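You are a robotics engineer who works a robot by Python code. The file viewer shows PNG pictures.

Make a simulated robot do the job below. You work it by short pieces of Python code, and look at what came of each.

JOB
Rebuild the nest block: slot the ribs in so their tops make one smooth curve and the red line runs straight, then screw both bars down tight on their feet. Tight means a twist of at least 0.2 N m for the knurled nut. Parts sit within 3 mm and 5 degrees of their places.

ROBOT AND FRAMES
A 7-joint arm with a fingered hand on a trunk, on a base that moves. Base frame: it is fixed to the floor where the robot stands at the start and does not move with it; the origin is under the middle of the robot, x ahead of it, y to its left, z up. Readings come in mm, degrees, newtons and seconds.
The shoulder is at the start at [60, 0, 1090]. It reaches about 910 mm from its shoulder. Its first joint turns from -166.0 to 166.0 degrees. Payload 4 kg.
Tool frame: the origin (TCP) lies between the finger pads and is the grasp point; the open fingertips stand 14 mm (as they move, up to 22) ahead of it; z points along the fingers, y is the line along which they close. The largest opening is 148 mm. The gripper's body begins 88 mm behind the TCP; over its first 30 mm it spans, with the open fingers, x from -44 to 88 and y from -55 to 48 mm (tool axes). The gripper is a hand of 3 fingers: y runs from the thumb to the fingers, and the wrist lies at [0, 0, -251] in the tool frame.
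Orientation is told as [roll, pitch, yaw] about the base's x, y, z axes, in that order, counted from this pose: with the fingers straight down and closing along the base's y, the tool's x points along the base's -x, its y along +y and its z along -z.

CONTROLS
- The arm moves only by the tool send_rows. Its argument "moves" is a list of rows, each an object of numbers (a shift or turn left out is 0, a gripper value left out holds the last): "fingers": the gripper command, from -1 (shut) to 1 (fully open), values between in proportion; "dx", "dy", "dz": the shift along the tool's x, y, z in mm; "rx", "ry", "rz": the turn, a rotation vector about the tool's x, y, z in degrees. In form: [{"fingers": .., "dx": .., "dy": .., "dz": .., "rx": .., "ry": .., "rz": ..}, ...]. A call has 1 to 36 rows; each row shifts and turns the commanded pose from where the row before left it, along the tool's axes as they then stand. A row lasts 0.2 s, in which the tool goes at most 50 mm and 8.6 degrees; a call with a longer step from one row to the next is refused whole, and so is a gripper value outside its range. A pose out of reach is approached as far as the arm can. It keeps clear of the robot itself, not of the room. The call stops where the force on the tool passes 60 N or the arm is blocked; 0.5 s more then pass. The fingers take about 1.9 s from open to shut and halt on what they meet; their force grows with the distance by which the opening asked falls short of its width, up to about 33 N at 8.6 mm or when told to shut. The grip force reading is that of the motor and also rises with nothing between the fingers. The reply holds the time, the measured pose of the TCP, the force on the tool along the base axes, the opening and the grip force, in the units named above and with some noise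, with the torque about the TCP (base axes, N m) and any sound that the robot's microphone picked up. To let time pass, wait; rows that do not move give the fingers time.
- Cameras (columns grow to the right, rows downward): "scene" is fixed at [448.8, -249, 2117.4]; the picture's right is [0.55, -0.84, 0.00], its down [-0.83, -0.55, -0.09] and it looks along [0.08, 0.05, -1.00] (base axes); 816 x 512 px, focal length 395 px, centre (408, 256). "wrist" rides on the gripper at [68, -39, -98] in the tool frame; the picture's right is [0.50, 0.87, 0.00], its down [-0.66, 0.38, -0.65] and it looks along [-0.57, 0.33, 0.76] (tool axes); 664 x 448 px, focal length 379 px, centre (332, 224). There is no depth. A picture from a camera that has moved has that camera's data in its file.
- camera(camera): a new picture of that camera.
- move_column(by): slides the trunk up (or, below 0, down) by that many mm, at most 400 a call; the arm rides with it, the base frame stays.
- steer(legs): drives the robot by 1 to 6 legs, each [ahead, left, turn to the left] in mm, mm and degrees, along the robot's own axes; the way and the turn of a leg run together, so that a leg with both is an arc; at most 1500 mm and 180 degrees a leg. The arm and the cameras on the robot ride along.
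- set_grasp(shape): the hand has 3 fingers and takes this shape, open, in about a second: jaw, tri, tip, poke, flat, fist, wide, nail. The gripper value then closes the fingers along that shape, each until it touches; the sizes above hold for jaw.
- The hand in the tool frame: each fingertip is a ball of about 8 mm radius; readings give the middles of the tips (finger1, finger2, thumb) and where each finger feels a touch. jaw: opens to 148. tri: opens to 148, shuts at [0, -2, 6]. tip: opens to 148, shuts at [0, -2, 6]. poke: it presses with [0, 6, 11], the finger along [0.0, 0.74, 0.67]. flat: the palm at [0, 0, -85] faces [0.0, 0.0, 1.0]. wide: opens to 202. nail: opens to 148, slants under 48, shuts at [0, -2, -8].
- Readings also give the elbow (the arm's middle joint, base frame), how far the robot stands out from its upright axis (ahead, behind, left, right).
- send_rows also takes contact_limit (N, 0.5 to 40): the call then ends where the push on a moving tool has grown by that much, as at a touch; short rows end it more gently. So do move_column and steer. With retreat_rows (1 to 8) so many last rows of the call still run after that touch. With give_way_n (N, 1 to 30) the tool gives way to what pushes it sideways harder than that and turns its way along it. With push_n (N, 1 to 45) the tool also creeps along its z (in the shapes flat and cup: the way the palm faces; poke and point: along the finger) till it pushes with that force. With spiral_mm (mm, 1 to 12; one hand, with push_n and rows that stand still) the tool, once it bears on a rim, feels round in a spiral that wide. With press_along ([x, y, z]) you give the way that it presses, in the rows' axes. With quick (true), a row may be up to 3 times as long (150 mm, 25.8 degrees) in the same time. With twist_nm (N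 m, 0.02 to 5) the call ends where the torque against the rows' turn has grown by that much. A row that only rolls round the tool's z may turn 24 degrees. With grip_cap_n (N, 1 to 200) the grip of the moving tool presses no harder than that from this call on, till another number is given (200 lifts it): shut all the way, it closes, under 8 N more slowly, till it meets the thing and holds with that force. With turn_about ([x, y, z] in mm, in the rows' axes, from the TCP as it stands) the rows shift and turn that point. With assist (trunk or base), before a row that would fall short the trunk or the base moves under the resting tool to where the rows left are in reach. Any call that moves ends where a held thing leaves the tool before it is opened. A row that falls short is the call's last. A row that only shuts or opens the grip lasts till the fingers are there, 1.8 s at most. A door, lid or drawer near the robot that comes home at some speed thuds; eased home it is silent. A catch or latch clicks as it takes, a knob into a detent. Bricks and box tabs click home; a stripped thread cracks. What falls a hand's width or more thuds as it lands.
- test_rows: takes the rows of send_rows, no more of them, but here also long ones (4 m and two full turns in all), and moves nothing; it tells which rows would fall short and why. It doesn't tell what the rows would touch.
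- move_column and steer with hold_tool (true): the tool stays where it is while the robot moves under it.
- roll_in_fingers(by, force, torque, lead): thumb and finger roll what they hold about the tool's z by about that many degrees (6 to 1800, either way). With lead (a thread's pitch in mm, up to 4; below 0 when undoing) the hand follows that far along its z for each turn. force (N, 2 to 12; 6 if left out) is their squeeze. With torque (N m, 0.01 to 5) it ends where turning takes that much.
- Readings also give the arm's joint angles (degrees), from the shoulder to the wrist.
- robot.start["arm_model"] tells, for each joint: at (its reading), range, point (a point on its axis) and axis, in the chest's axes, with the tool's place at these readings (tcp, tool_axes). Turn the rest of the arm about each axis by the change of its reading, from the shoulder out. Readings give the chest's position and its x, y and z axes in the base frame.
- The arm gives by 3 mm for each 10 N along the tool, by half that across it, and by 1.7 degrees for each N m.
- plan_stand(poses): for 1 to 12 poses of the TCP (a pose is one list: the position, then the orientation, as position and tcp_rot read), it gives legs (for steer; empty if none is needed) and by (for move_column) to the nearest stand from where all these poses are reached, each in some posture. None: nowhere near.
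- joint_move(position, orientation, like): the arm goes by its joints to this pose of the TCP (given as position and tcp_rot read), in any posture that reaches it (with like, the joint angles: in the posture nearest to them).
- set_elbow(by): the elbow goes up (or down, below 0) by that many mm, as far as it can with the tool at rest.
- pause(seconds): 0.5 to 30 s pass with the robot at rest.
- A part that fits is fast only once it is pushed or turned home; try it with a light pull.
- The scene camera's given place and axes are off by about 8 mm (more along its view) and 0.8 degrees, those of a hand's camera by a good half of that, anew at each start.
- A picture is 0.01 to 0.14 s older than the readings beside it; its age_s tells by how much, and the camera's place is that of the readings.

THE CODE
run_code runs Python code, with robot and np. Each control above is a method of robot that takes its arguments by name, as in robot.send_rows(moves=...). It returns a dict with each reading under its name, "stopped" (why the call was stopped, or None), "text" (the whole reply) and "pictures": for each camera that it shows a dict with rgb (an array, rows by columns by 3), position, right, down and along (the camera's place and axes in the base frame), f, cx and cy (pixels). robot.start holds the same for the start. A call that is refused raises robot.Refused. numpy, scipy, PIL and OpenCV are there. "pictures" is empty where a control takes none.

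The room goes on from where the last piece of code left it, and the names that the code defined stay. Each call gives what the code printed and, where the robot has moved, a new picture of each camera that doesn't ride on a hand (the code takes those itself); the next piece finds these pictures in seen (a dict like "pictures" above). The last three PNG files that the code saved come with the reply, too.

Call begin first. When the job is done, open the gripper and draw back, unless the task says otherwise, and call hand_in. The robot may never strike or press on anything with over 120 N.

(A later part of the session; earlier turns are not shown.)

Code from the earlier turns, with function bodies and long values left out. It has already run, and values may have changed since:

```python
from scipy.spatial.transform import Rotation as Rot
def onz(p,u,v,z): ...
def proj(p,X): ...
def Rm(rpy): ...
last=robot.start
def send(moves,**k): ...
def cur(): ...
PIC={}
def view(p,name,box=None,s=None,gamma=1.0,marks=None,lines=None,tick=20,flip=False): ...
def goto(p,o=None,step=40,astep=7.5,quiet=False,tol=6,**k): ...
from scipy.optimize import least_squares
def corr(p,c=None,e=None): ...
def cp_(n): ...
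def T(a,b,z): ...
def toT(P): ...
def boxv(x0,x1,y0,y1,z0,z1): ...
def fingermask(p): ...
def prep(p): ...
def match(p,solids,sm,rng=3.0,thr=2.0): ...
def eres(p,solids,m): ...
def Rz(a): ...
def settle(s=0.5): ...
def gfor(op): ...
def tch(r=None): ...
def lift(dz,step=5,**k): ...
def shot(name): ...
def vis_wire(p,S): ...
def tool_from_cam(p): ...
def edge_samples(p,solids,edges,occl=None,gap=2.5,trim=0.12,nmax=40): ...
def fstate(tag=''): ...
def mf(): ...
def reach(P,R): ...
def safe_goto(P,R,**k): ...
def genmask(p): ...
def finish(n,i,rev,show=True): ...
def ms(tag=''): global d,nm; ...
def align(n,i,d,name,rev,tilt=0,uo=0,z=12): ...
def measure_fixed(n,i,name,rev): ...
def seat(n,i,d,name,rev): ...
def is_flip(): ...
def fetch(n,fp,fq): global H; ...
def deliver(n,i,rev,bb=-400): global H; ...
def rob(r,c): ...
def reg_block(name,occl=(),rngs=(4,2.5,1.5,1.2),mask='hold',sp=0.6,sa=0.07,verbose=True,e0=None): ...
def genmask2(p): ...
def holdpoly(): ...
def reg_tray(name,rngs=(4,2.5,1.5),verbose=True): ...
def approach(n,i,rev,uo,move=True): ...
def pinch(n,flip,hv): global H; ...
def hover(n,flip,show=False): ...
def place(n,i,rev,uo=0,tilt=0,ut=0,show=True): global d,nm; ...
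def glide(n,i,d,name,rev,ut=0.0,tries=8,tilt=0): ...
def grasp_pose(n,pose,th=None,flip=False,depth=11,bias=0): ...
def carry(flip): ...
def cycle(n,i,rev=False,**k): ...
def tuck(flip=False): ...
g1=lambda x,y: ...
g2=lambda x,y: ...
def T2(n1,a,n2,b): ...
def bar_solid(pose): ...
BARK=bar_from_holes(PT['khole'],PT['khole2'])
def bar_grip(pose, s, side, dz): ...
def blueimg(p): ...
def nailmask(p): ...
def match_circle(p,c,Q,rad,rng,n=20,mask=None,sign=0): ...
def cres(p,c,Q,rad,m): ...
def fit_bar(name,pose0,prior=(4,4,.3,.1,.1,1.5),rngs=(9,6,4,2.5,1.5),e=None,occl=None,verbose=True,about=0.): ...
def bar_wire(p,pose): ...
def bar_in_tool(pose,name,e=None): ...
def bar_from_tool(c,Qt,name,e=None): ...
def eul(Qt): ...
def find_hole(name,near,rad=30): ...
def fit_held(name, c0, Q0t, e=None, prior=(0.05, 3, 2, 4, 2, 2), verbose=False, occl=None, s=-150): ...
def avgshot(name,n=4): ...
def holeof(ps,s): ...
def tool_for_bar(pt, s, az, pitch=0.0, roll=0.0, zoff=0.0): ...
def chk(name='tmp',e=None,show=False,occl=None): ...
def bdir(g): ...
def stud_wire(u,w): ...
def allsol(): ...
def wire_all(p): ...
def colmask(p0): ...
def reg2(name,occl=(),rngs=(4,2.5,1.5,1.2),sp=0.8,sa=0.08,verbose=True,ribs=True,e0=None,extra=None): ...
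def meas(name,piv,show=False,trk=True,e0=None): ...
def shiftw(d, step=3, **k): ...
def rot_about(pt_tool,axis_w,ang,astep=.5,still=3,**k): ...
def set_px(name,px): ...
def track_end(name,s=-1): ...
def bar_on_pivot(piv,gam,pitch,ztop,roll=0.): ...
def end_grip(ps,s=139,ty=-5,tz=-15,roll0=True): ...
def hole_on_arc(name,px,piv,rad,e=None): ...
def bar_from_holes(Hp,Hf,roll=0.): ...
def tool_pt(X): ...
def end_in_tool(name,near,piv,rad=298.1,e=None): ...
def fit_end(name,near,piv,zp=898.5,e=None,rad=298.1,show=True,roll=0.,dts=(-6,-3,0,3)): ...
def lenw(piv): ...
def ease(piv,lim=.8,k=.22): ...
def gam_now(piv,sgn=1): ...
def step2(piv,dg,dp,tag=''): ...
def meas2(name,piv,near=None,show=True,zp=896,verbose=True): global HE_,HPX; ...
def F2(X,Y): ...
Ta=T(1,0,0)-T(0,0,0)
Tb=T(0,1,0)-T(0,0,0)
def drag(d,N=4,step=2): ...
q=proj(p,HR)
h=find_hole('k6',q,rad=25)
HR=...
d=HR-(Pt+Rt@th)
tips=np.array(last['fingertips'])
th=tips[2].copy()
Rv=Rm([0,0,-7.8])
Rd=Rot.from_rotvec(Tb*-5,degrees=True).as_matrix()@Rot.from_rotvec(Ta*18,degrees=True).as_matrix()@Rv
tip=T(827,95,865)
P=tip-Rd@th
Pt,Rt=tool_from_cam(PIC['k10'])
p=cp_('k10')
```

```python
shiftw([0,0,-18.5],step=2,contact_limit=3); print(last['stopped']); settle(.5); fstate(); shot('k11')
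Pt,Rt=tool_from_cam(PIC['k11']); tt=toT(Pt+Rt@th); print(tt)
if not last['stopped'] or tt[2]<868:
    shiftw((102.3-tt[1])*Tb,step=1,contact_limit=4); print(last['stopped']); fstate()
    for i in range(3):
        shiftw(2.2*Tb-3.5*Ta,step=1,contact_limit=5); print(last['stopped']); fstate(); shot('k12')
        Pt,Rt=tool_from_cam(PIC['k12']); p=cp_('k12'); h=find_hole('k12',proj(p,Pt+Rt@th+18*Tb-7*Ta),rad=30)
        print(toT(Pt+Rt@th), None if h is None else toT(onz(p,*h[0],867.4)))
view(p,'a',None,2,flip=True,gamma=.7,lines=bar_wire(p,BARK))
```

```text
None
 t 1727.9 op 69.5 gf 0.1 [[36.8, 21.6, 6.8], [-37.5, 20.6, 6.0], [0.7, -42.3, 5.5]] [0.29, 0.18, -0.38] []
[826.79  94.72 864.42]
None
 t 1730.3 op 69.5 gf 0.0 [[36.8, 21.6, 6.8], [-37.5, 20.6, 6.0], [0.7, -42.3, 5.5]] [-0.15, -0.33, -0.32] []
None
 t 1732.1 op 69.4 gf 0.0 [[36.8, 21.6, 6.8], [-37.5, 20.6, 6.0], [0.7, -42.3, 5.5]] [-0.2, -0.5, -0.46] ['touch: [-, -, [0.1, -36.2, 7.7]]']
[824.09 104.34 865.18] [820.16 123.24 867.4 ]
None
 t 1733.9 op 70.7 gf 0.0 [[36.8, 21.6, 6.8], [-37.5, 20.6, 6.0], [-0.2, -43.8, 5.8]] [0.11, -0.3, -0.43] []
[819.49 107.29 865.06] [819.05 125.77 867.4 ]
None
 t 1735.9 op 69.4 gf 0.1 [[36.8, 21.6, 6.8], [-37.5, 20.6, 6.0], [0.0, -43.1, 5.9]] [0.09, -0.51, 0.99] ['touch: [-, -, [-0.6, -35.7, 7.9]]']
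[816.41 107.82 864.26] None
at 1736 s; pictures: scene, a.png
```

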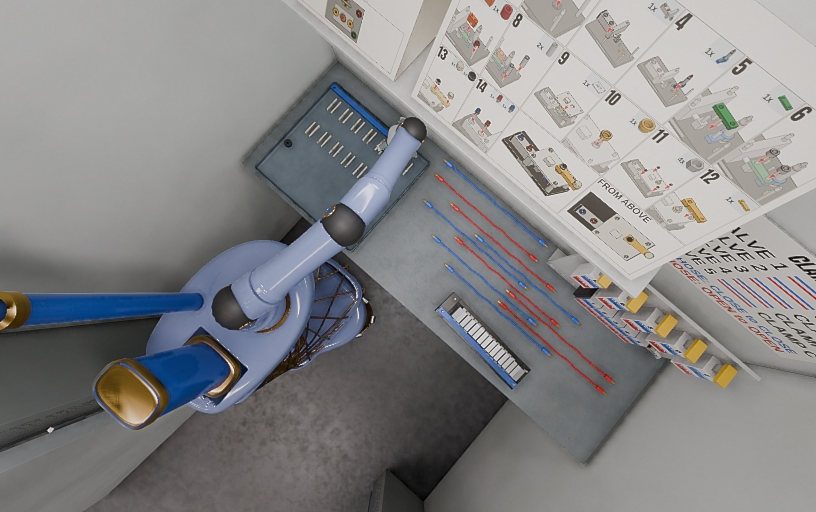

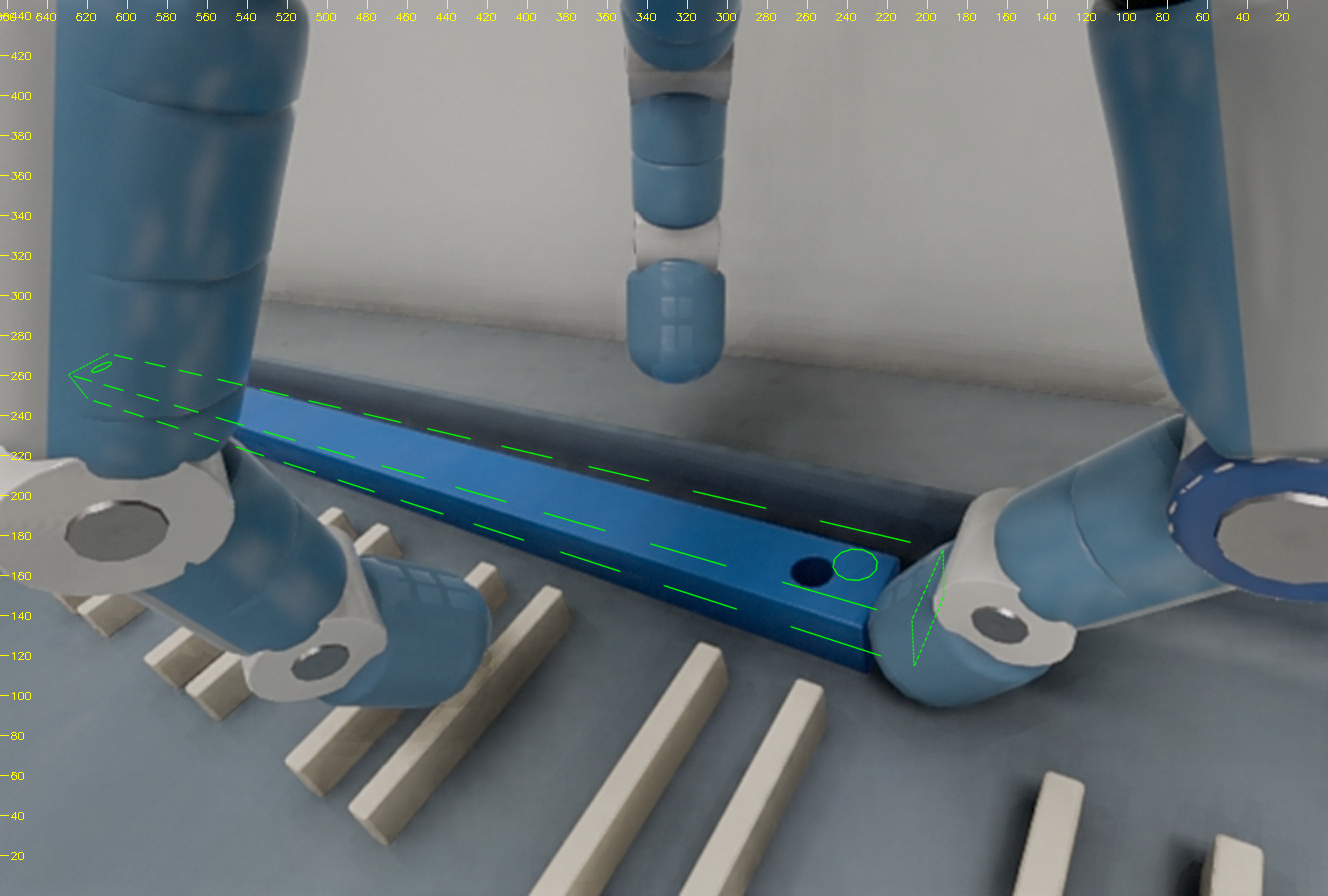

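```python
def thumb_now(n='k12'):
    shot(n); Pt,Rt=tool_from_cam(PIC[n]); return toT(Pt+Rt@th)
shiftw(-5*Tb+[0,0,.7],step=1.5); tt=thumb_now()
shiftw((829-tt[0])*Ta,step=1.5,contact_limit=2); print(last['stopped']); tt=thumb_now(); print(tt); fstate()
for i in range(4):
    shiftw(5*Tb+np.clip(828.7-tt[0],-1,1)*.6*Ta+[0,0,np.clip(865-tt[2],-1,1)*.6],step=1.2,contact_limit=4); print(last['stopped']); tt=thumb_now(); print(tt); fstate()
    if last['stopped']: break
p=cp_('k12'); view(p,'a',None,2,flip=True,gamma=.7,lines=bar_wire(p,BARK))
```

```text
None
[828.42 103.97 865.73]
 t 1740.0 op 70.4 gf 0.0 [[36.8, 21.6, 6.8], [-37.5, 20.6, 6.0], [0.6, -43.0, 4.6]] [0.18, -0.23, 0.4] []
None
[828.26 108.12 865.32]
 t 1741.8 op 69.0 gf 0.1 [[36.8, 21.6, 6.8], [-37.5, 20.6, 6.0], [-0.4, -43.2, 6.5]] [0.01, -0.55, 0.15] ['touch: [-, -, [1.1, -37.3, 8.2]]']
None
[828.49 111.37 864.61]
 t 1743.7 op 70.6 gf 0.0 [[36.8, 21.6, 6.8], [-37.5, 20.6, 6.0], [-0.5, -43.5, 5.8]] [-0.43, -3.05, 0.01] ['touch: [-, -, [2.1, -38.2, 6.0]]']
None
[828.19 117.63 864.28]
 t 1745.5 op 69.9 gf 0.1 [[36.8, 21.6, 6.8], [-37.5, 20.6, 6.0], [-0.7, -43.1, 5.3]] [-0.14, -2.97, 0.03] ['touch: [-, -, [1.8, -37.0, 7.3]]']
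None
[829.56 123.46 866.38]
 t 1747.3 op 69.6 gf 0.0 [[36.8, 21.6, 6.8], [-37.5, 20.6, 6.0], [-0.7, -43.1, 5.3]] [-0.01, -0.21, -0.24] []
at 1747 s; pictures: scene, a.png
```

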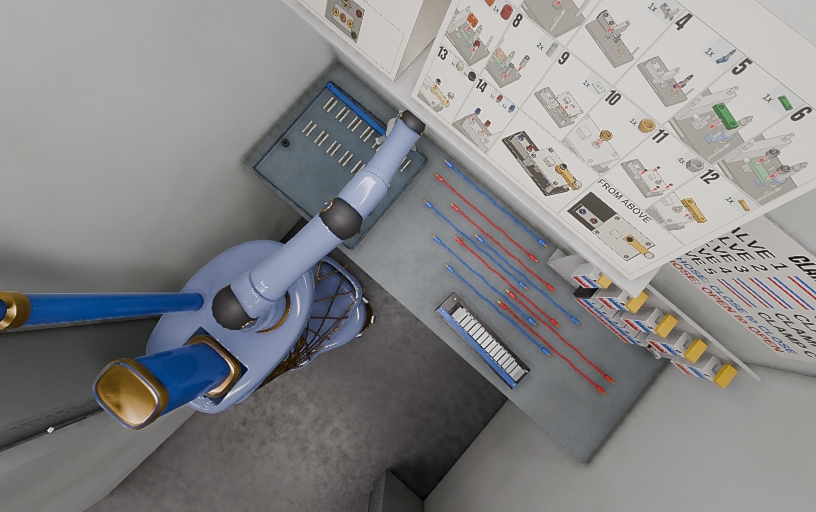

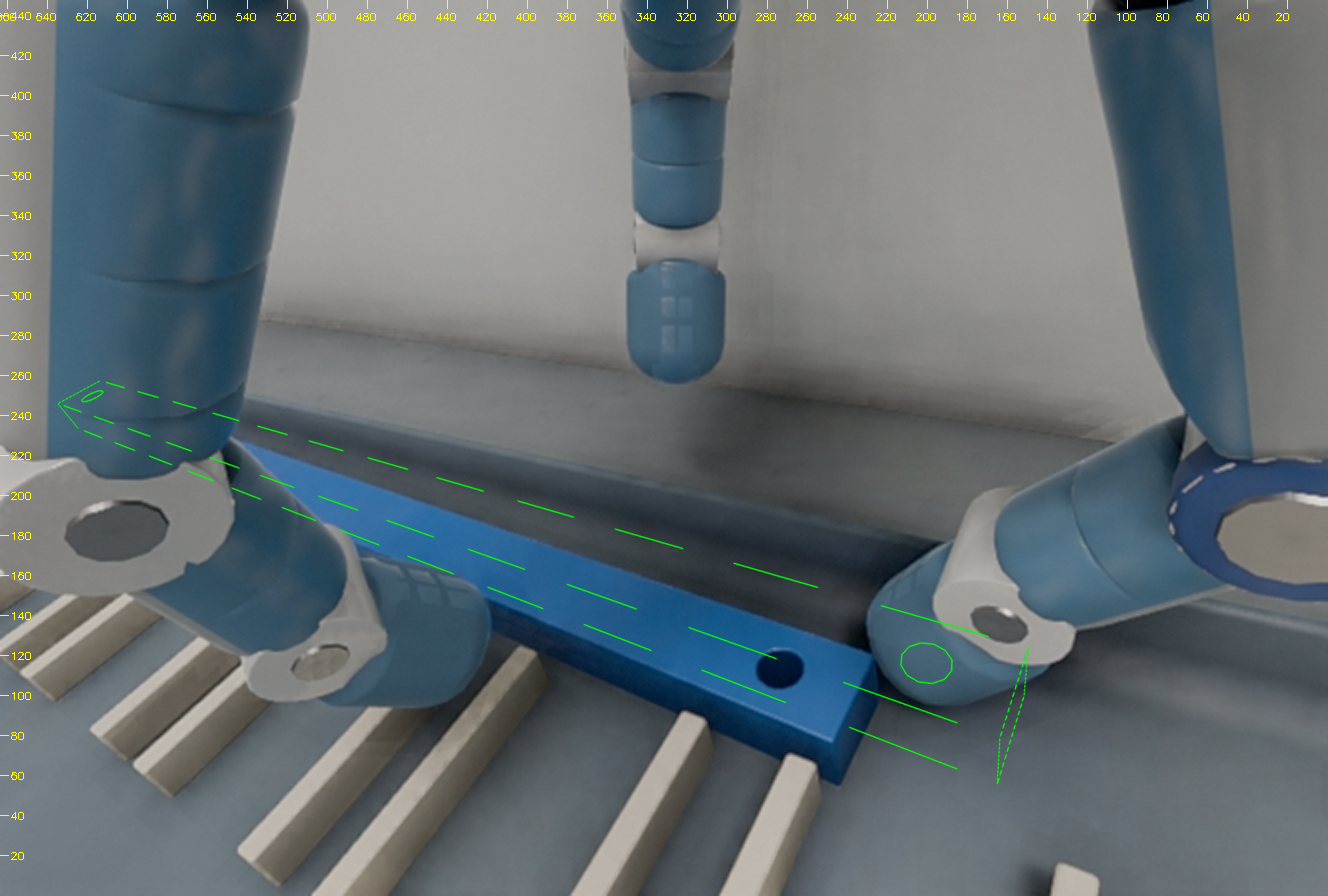

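```python
shiftw(-3*Tb); shiftw([0,0,30],step=5,contact_limit=4); print(last['stopped'])
shiftw(-50*Ta+[0,0,40],step=15)
send([{'fingers':1}])
safe_goto(T(715,270,985),Rm([0,0,-38]),quiet=True); settle(.7); shot('k13')
TP=dict(a0=754.3,a1=801.3,fa0=648.3,fa1=695.5,b0=75.8,pitch=52.3,off=8.8,z=866.3,w=4.)
def rails(TP,pose=(0,0,0),rows=(0,1)):
    S=[]; c=T(650,230,0); R=Rz(pose[2])
    for r in rows:
        a0,a1=(TP['a0'],TP['a1']) if r else (TP['fa0'],TP['fa1'])
        for i in range(7):
            for s in (-1,1):
                b=TP['b0']+i*TP['pitch']+s*TP['off']; V=boxv(a0,a1,b-TP['w']/2,b+TP['w']/2,TP['z']-10,TP['z'])
                V=np.array([T(*v) for v in V]); S.append((V-c)@R.T+c+pose[0]*Ta+pose[1]*Tb)
    return np.array(S)
def fit_tray(name,pose0,rngs=(8,5,3,1.5),e=None):
    p0=PIC[name]; prep(p0); p=corr(p0,None,e); p['mask']=colmask2(p0); x=np.r_[pose0,0.]
    E=[(s,a,b) for s in range(28) for a,b in [(1,5),(3,7),(1,3),(5,7)]]
    f=lambda x:rails(TP,x[:3])+[0,0,x[3]]
    for rng in rngs:
        S=f(x); m=match(p,S,edge_samples(p,S,E,None,gap=3,trim=.15),rng,thr=3)
        s=least_squares(lambda x:np.r_[rob(eres(p,f(x),m),max(.5,rng/3)),x[3]/1.],x); x=s.x
    print('tray',len(m[0]),'med %.2f'%np.median(abs(s.fun)),x); return x[:3]
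def colmask2(p0): return (genmask(p0) if p0['tips'][2][1]>-70 else fingermask(p0))
for n in ('k0','k3','k1'): fit_tray(n,(0,0,0),rngs=(3,2,1.5))
p=cp_('k13'); view(p,'a',None,2,flip=True,gamma=.7,lines=bar_wire(p,BARK)+vis_wire(p,rails(TP)))
p=cp_('k3'); view(p,'b',None,2,flip=True,gamma=.7,lines=vis_wire(p,rails(TP)))
```

```text
None
tray 351 med 0.37 [ 0.95  1.96 -0.64 -3.23]
tray 376 med 0.38 [ 1.99  1.67 -0.69 -2.44]
tray 181 med 0.40 [ 1.38  2.27 -0.77 -3.46]
at 1756 s; pictures: scene, a.png, b.png
```

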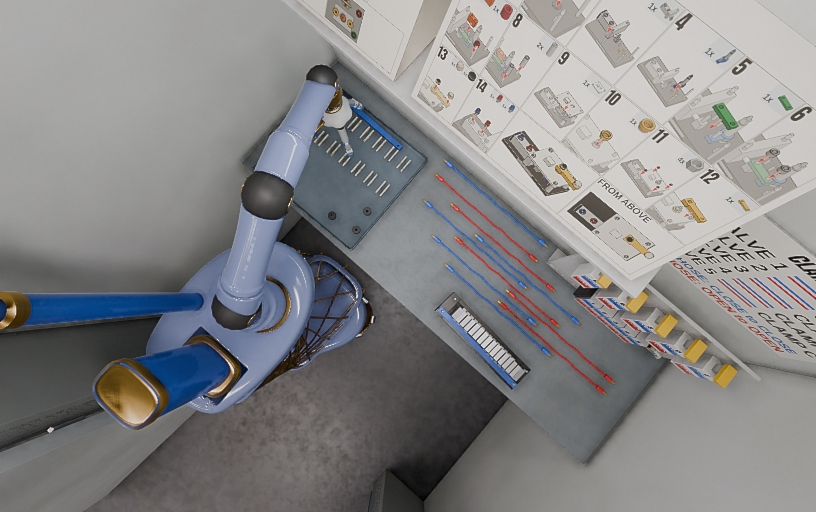

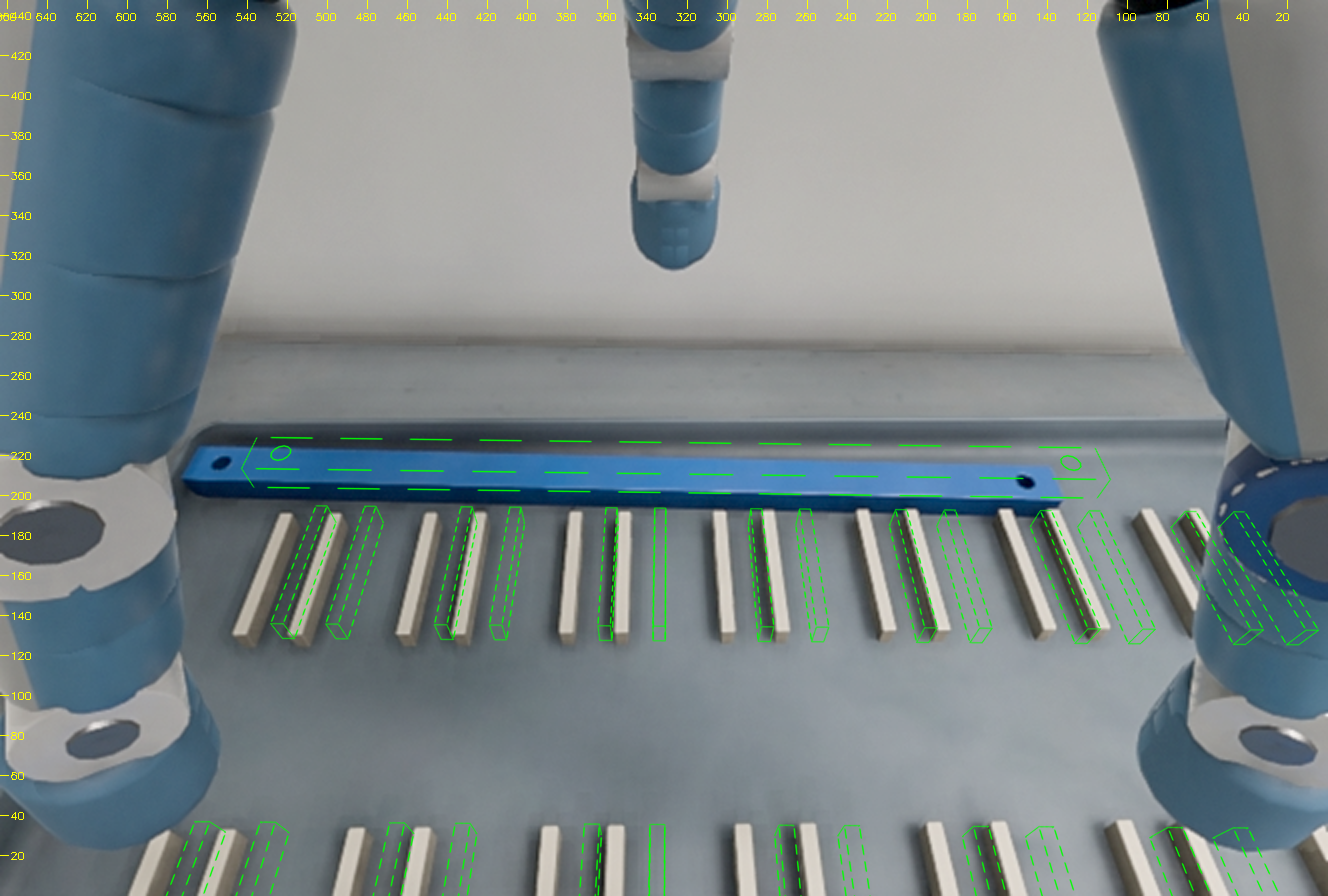

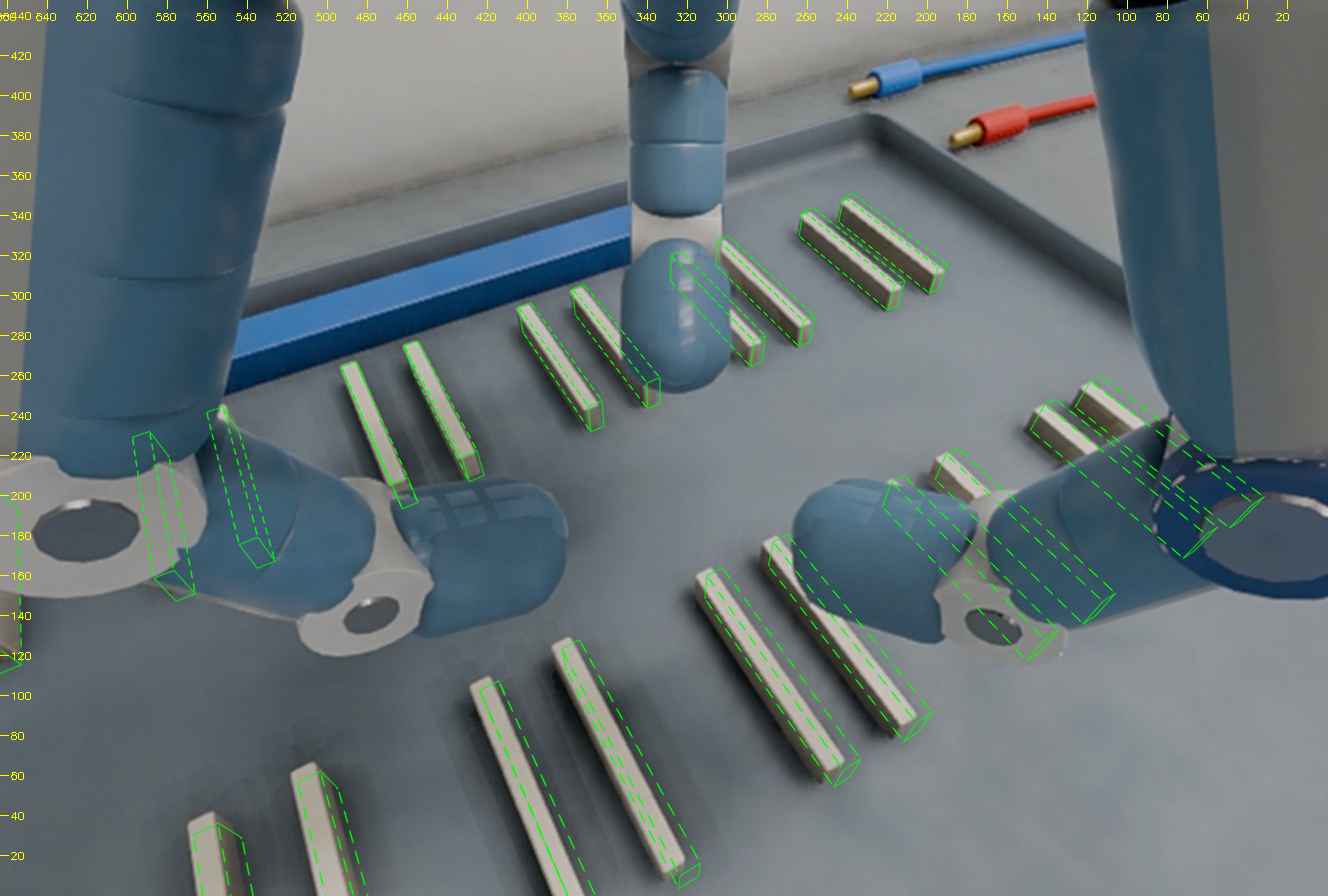

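```python
def fit_TP():
    keys=['a0','a1','fa0','fa1','b0','pitch','off','z','w']; x=np.r_[[TP[k] for k in keys],-0.6]; x[7]=864
    E=[(s,a,b) for s in range(28) for a,b in [(1,5),(3,7),(1,3),(5,7)]]
    f=lambda x:rails(dict(zip(keys,x[:9])),(0,0,x[9]))
    x[:4]+=1.3; x[4]+=2
    for rng in (3,2,1.5):
        ms=[]
        for n in ('k0','k1','k2','k3'):
            p0=PIC[n]; prep(p0); p=cp_(n); p['mask']=genmask(p0); S=f(x); ms.append((p,match(p,S,edge_samples(p,S,E,None,gap=3,trim=.15),rng,thr=3)))
        s=least_squares(lambda x:np.concatenate([rob(eres(p,f(x),m),.7) for p,m in ms]),x); x=s.x
    print(np.median(abs(s.fun)),x); return dict(zip(keys,x[:9])),x[9]
TP,yaw0=fit_TP()
TRAY=fit_tray('k13',(-1,10.5,yaw0+1.3),rngs=(4,3,2,1.5)); print('tray moved',TRAY-[0,0,yaw0])
p=cp_('k13'); hl=find_hole('k13',F2(221,463),rad=16); hr=find_hole('k13',F2(1026,482),rad=16)
HL,HR=onz(p,*hl[0],867.2),onz(p,*hr[0],867.2); print(toT(HL),toT(HR),np.linalg.norm(HL-HR))
BARK=bar_from_holes(HR,HL); S=rails(TP,TRAY)
print([toT(V[[5,7]].mean(0))[:2] for V in S[14:]])
print('rim',[toT(onz(p,*F2(*q),872.5))[:2] for q in [(230,424),(700,421),(1200,419)]])
print('right rim before',[toT(onz(cp_('k3'),*F2(*q),872.5))[:2] for q in [(900,120),(1120,268)]],[toT(onz(cp_('k2'),*F2(*q),872.5))[:2] for q in [(830,213),(1128,310)]])
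view(p,'a',None,2,flip=True,gamma=.7,lines=bar_wire(p,BARK)+vis_wire(p,S))
```

```text
0.2755906544147674 [754.45 801.8  649.98 698.01  79.23  51.78   8.77 865.12   4.54  -0.49]
tray 461 med 0.07 [-1.52  9.14  0.91  0.41]
tray moved [-1.52  9.14  1.4 ]
[820.2  441.42 867.2 ] [813.66 140.69 867.2 ] 300.8048413785662
[array([802.79,  82.03]), array([802.51,  99.56]), array([801.97, 133.8 ]), array([801.69, 151.33]), array([801.15, 185.57]), array([800.87, 203.1 ]), array([800.33, 237.34]), array([800.05, 254.87]), array([799.5 , 289.12]), array([799.22, 306.65]), array([798.68, 340.89]), array([798.4 , 358.42]), array([797.86, 392.66]), array([797.58, 410.19])]
rim [array([835.55, 441.86]), array([838.76, 261.09]), array([841.58,  65.86])]
right rim before [array([826.04,  23.58]), array([721.48,  28.93])] [array([822.63,  26.51]), array([733.93,  30.41])]
at 1756 s; pictures: a.png
```

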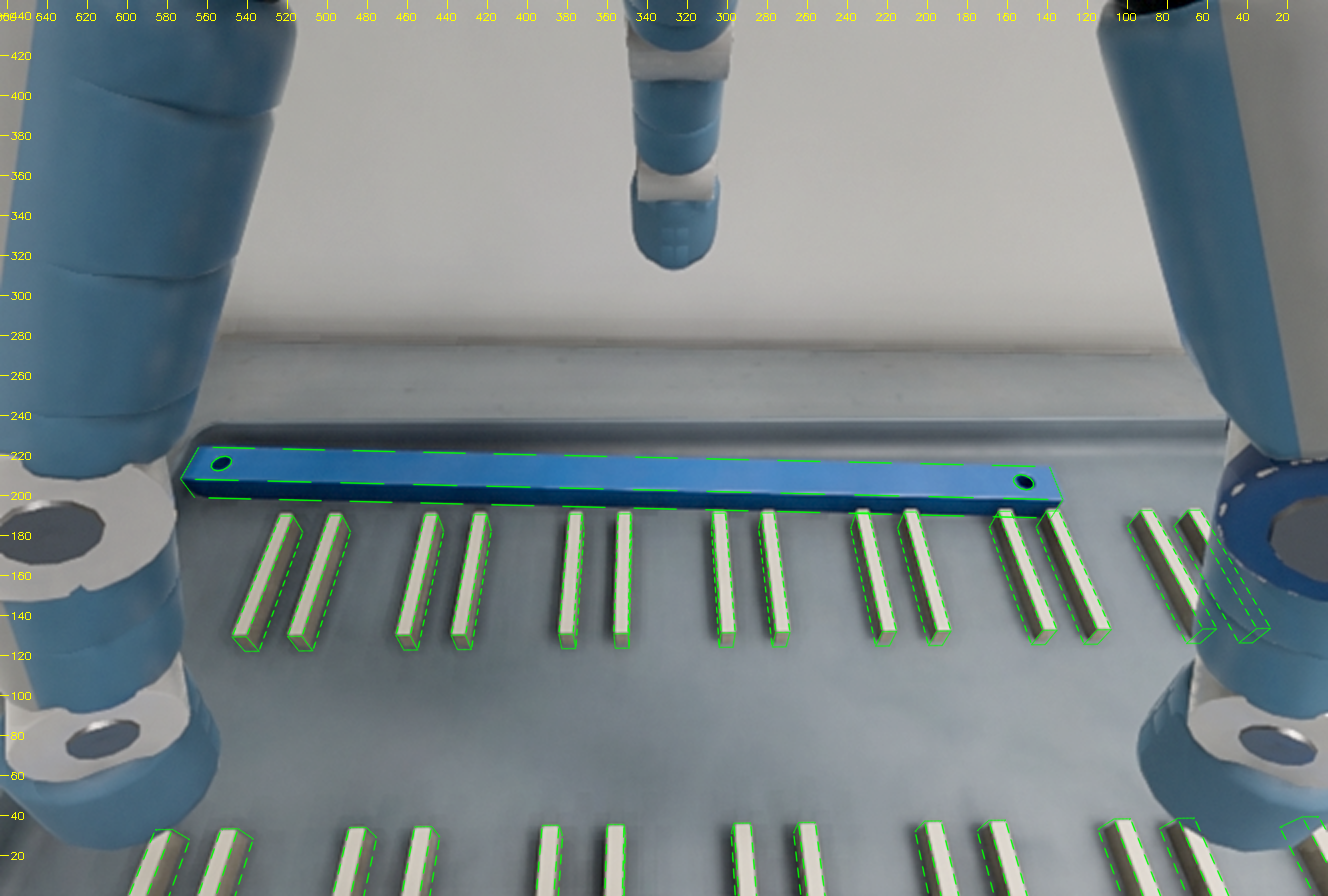

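```python
send([{'fingers':gfor(31)}]); settle(.5); fstate(); tips=np.array(last['fingertips']); fy=tips[:2,1].mean()
Rk=Rm([0,0,-97.8-0.5])
def Pk(af,b,zc): return T(af-fy,b,zc+6)
safe_goto(Pk(828.5,168.3,915),Rk,quiet=True); safe_goto(Pk(828.5,168.3,884),Rk,step=8,quiet=True); settle(.7); shot('k14')
Pt,Rt=tool_from_cam(PIC['k14']); print([toT(Pt+Rt@f) for f in tips]); tr=fit_tray('k14',TRAY,rngs=(4,3,2,1.5))
p=cp_('k14'); view(p,'a',None,2,flip=True,gamma=.7,lines=bar_wire(p,BARK)+vis_wire(p,rails(TP,TRAY)))
```

```text
t 1758.9 op 31.4 gf 0.1 [[19.8, 11.8, 5.7], [-20.1, 11.7, 6.1], [0.3, -23.1, 6.2]] [0.09, 0.38, -0.36] []
[array([829.15, 189.2 , 885.21]), array([828.59, 149.31, 884.81]), array([794.03, 170.1 , 884.7 ])]
tray 24 med 0.35 [68.46  9.59  0.71 -0.29]
at 1763 s; pictures: scene, a.png
```

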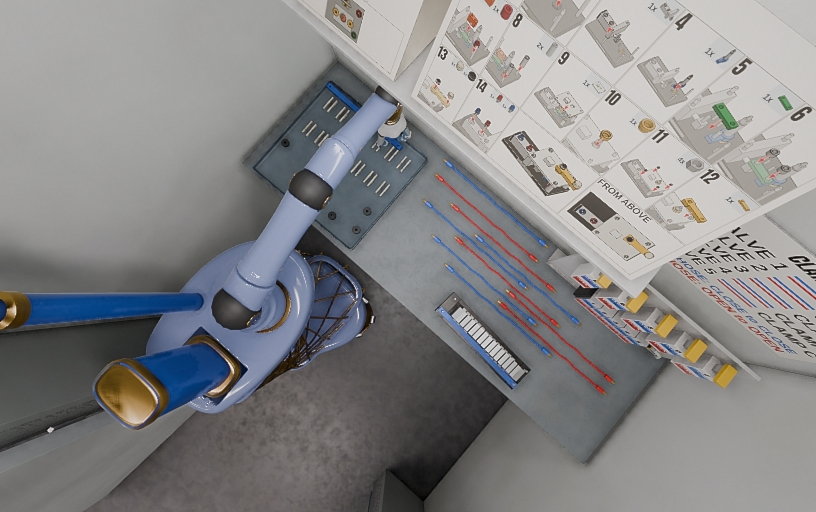

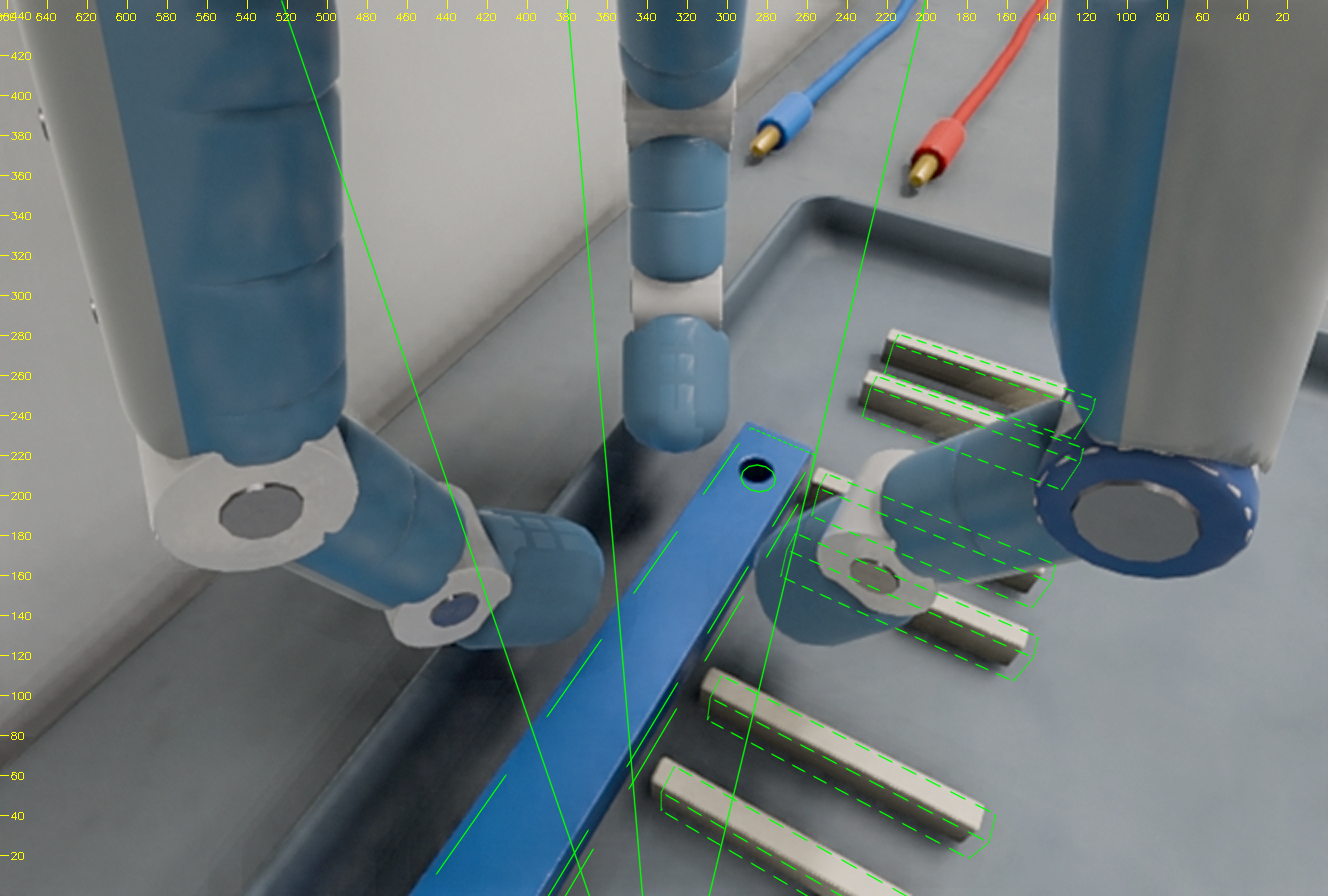

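```python
shiftw(-1*Tb+[0,0,-11],step=2,contact_limit=3); print(last['stopped']); fstate()
if not last['stopped']:
    shiftw(-1.8*Ta+[0,0,-12.5],step=1,contact_limit=3); print(last['stopped']); settle(.5); fstate()
shot('k15'); Pt,Rt=tool_from_cam(PIC['k15']); print([toT(Pt+Rt@f) for f in tips])
p=cp_('k15'); view(p,'a',None,2,flip=True,gamma=.7,lines=bar_wire(p,BARK))
```

```text
None
 t 1764.9 op 31.4 gf 0.1 [[19.8, 11.8, 5.7], [-20.1, 11.7, 6.1], [0.3, -23.1, 6.2]] [0.25, -0.1, -0.02] []
stopped in row 12: the force on the tool changed by as much as was asked; the commanded pose now lies on the row's line, as far along as the tool got
 t 1768.4 op 31.5 gf 0.0 [[20.4, 12.7, 5.7], [-20.1, 11.7, 6.1], [0.3, -23.1, 6.2]] [0.41, -0.46, 0.46] ['touch: [[23.2, 11.8, 3.7], -, -]']
[array([827.64, 189.62, 863.64]), array([827.04, 149.73, 863.24]), array([792.5 , 170.57, 863.12])]
at 1768 s; pictures: scene, a.png
```

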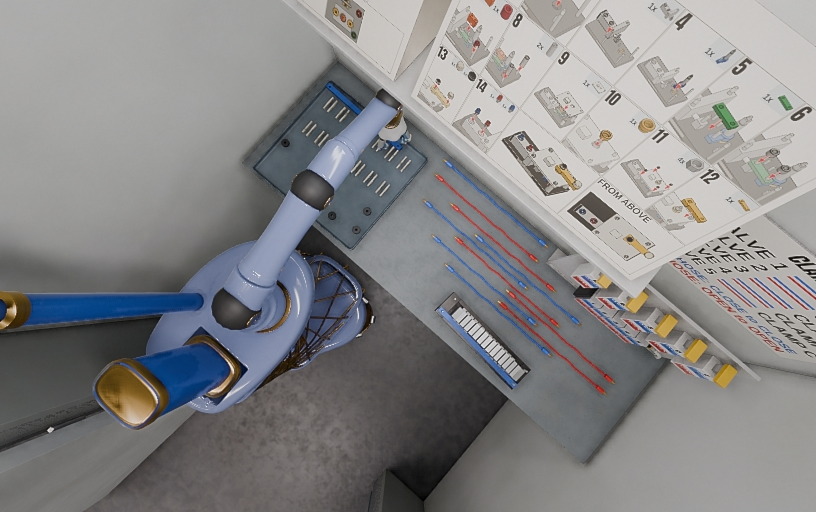

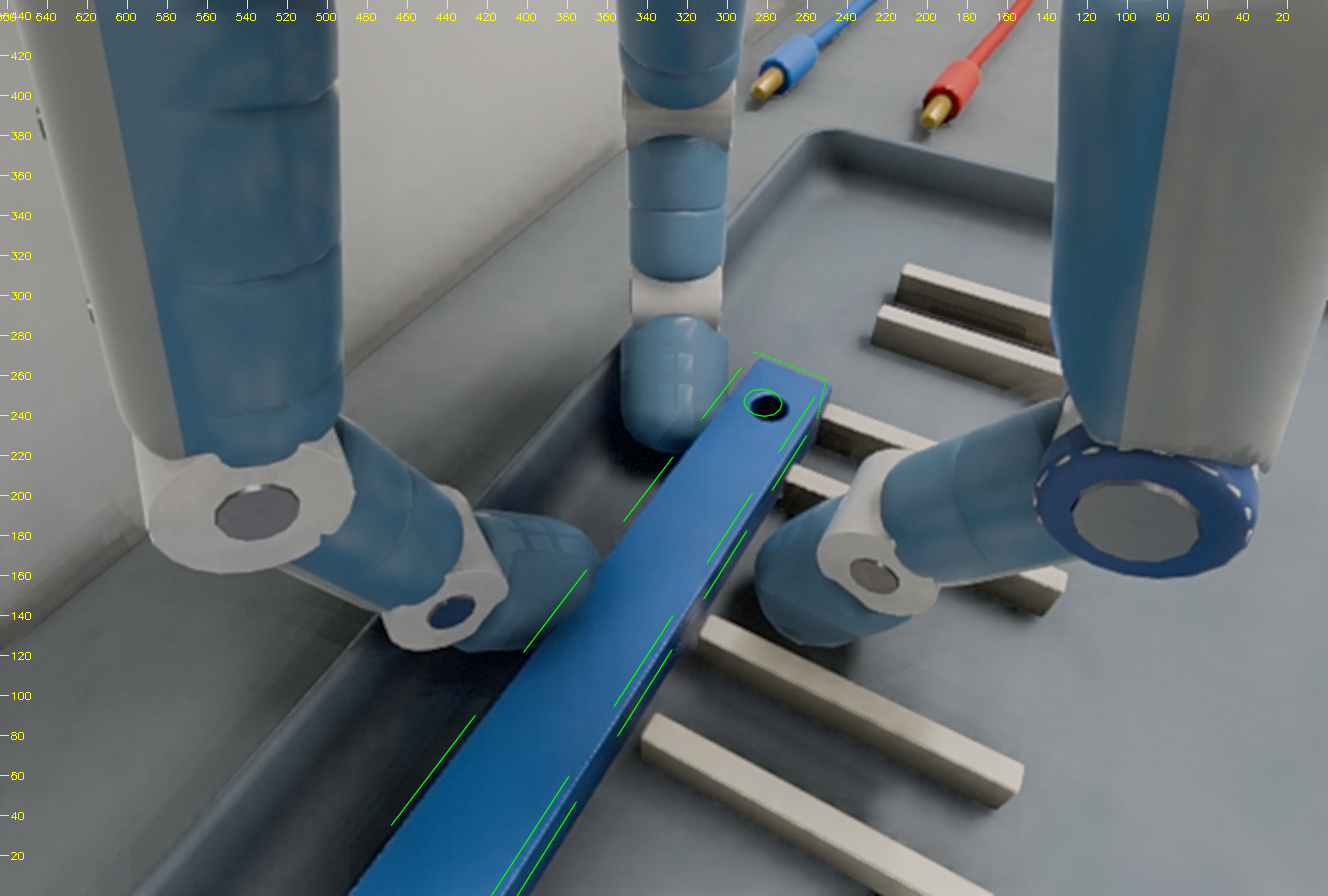

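```python
send([{'fingers':gfor(25)},{},{}],grip_cap_n=5); fstate()
send([{'dy':1.5},{}])
send([{'fingers':-1}],grip_cap_n=5,push_n=3); send([{}]*4); fstate()
lift(4,step=1.5); settle(.7); fstate(); shot('k16')
p=cp_('k16'); view(p,'a',None,2,flip=True,gamma=.7)
```

```text
t 1769.9 op 24.6 gf 1.9 [[14.6, 10.7, 4.1], [-14.5, 9.7, 5.0], [0.9, -18.2, 5.7]] [1.87, -0.09, -0.01] ['touch: [[15.0, 3.7, 4.7], [-15.0, 3.7, 5.0], [0.0, -11.7, 5.2]]']
 t 1772.9 op 24.3 gf 5.3 [[15.2, 8.9, 5.7], [-15.1, 8.5, 4.0], [0.9, -19.4, 6.2]] [-0.54, -0.01, 3.09] ['touch: [[15.7, 6.8, 3.9], [-13.4, 3.6, 4.4], [-0.3, -12.9, 6.0]]']
 t 1774.6 op 24.3 gf 5.2 [[15.2, 8.9, 5.7], [-15.1, 8.5, 4.0], [0.9, -19.4, 6.2]] [0.22, -0.35, -1.07] ['touch: [[14.6, 3.4, 4.8], [-15.4, 2.4, 5.4], [-0.6, -12.7, 6.2]]']
at 1775 s; pictures: scene, a.png
```

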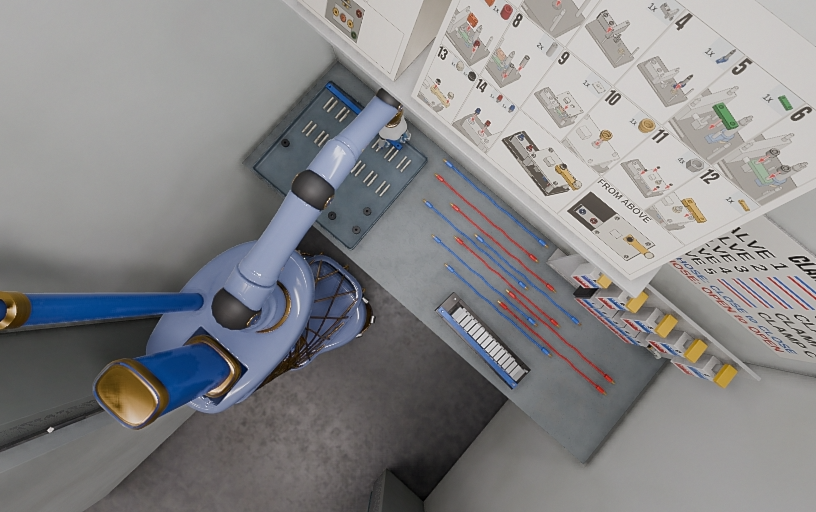

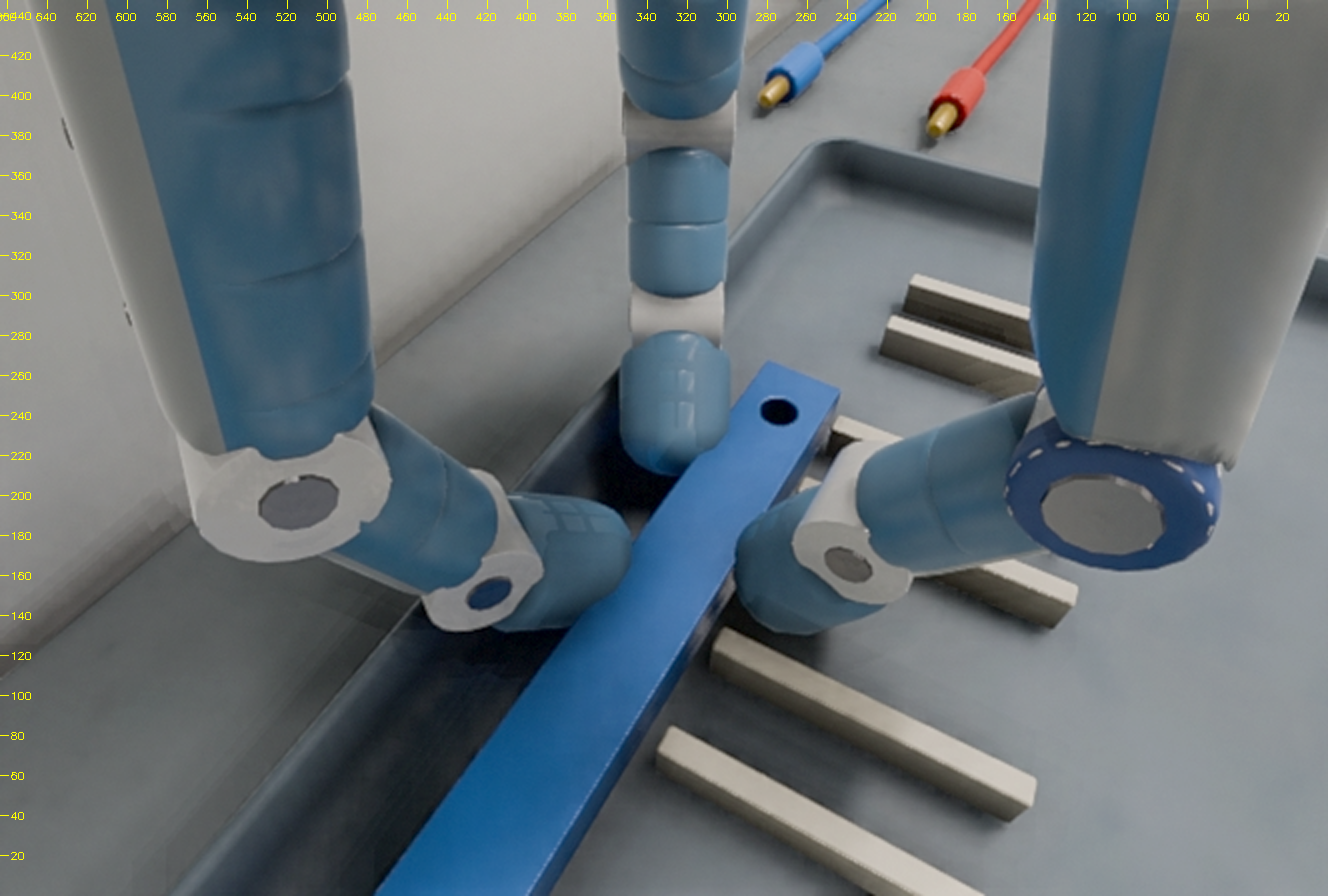

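```python
rot_about(tool_pt(T(818,453,856)),-Ta,3.6,astep=.5,still=4); fstate(); print(toT(cur()[0]))
assert mf()[2]<-.5 and last['opening']>20
for i in range(3):
    shiftw(-40*Tb,step=5,contact_limit=2.5); print(last['stopped'],toT(cur()[0])); fstate()
    if last['stopped'] or mf()[2]>-.4: break
shot('k17'); p=cp_('k17'); view(p,'a',None,2,flip=True,gamma=.7)
```

```text
t 1777.3 op 22.9 gf 4.7 [[13.8, 9.7, 4.3], [-14.4, 8.2, 5.0], [0.9, -19.4, 6.2]] [-0.16, -2.13, -1.0] ['touch: [[13.8, 2.3, 3.7], [-14.3, 2.5, 4.3], [0.0, -14.0, 6.0]]']
[818.5  168.54 888.3 ]
None [820.21 127.29 889.7 ]
 t 1779.7 op 23.4 gf 5.6 [[13.8, 9.7, 4.3], [-14.4, 8.2, 5.0], [0.3, -19.3, 6.2]] [0.14, 0.32, -0.67] ['touch: [[14.2, 1.7, 4.6], [-13.7, 2.1, 4.7], [0.3, -13.8, 5.9]]']
None [819.16  88.59 888.6 ]
 t 1782.3 op 23.4 gf 4.7 [[14.3, 9.5, 4.6], [-14.4, 8.2, 5.0], [0.2, -19.3, 7.2]] [-0.1, 0.06, -0.98] ['touch: [[14.8, 2.0, 5.6], [-14.3, 1.8, 4.7], [0.0, -14.2, 6.5]]']
None [818.49  49.24 887.4 ]
 t 1784.7 op 24.0 gf 4.8 [[14.3, 9.5, 4.6], [-14.0, 10.4, 4.0], [0.2, -19.3, 7.2]] [0.05, 0.2, -0.79] ['touch: [[14.1, 2.3, 4.9], [-13.7, 2.0, 4.1], [-0.1, -13.3, 6.7]]']
at 1785 s; pictures: scene, a.png
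```

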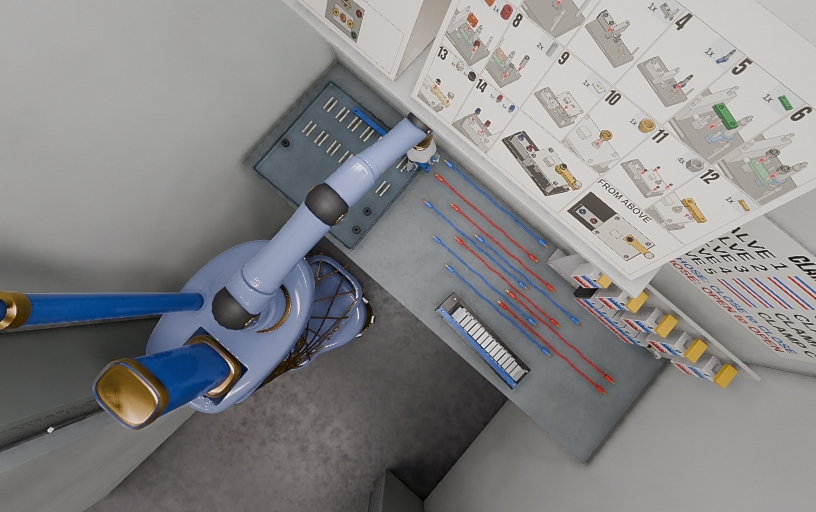

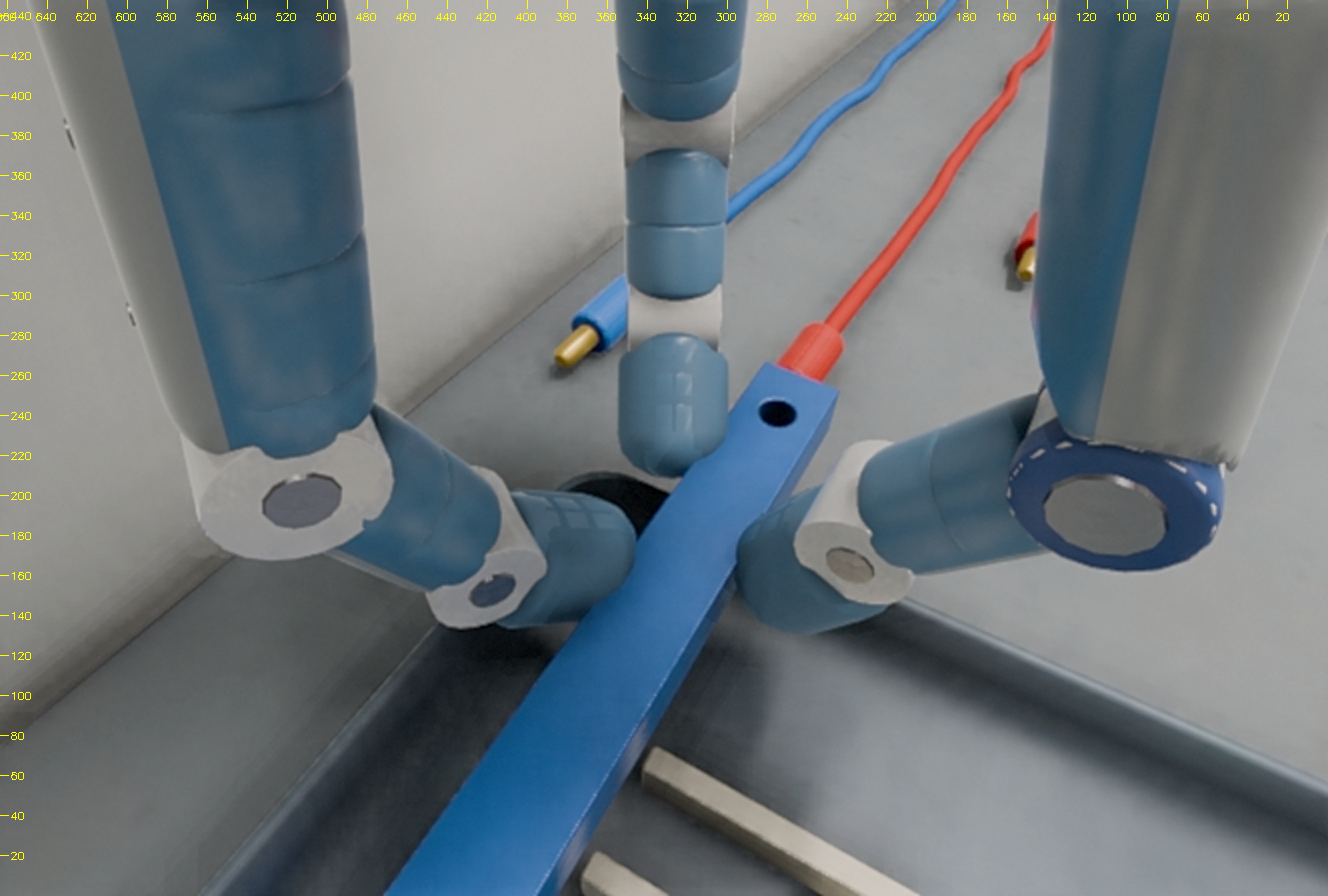

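```python
shiftw(-4*Ta,step=1.5,contact_limit=2); print(last['stopped'],mf())
for i in range(6):
    shiftw([0,0,-1.2],step=.6); print(toT(cur()[0]),mf())
    if mf()[2]>-.1: break
send([{'fingers':gfor(32)}]); settle(1); fstate()
for i in range(4):
    if not tch(): break
    shiftw([0,0,1]); settle(.5); fstate()
shiftw([0,0,25],step=4,contact_limit=3); print(last['stopped'])
safe_goto(T(800,30,960),Rm([0,0,-97.8]),quiet=True); settle(.7); shot('k18')
safe_goto(T(690,170,1040),Rm([0,0,-38]),quiet=True); send([{'fingers':1}],grip_cap_n=200); settle(.7); shot('k19')
TRAY=fit_tray('k19',TRAY,rngs=(5,3,2,1.5))
ps0=bar_from_holes(T(809,21,885),T(816,321,867.8))
ps=fit_bar('k19',ps0,prior=(4,4,2,1,1,1.5)); print(toT(holeof(ps,-150)),toT(holeof(ps,150)))
p=cp_('k19'); view(p,'a',None,2,flip=True,gamma=.7,lines=bar_wire(p,ps))
p=cp_('k18'); view(p,'b',None,2,flip=True,gamma=.7,lines=bar_wire(p,ps))
```

```text
None [ 0.22  0.06 -1.14]
[813.57  49.07 888.3 ] [ 0.09 -0.2  -0.96]
[813.85  48.5  888.2 ] [ 0.57  0.01 -0.45]
[814.96  47.74 885.9 ] [ 0.21  0.67 -0.02]
 t 1791.7 op 31.8 gf 0.0 [[20.6, 12.4, 6.1], [-19.6, 11.9, 6.3], [0.8, -24.3, 5.4]] [0.03, 0.27, -0.33] []
None
tray 493 med 0.07 [0.67 9.23 0.86 0.1 ]
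bar 249 [20, 20] med 0.15 d [ 1.19 -0.23 -0.15  0.91  0.1  -0.21] sd [0.73 0.16 0.21 0.4  0.46 0.35]
[808.72  22.77 885.02] [816.81 322.14 867.32]
at 1800 s; pictures: scene, a.png, b.png
```

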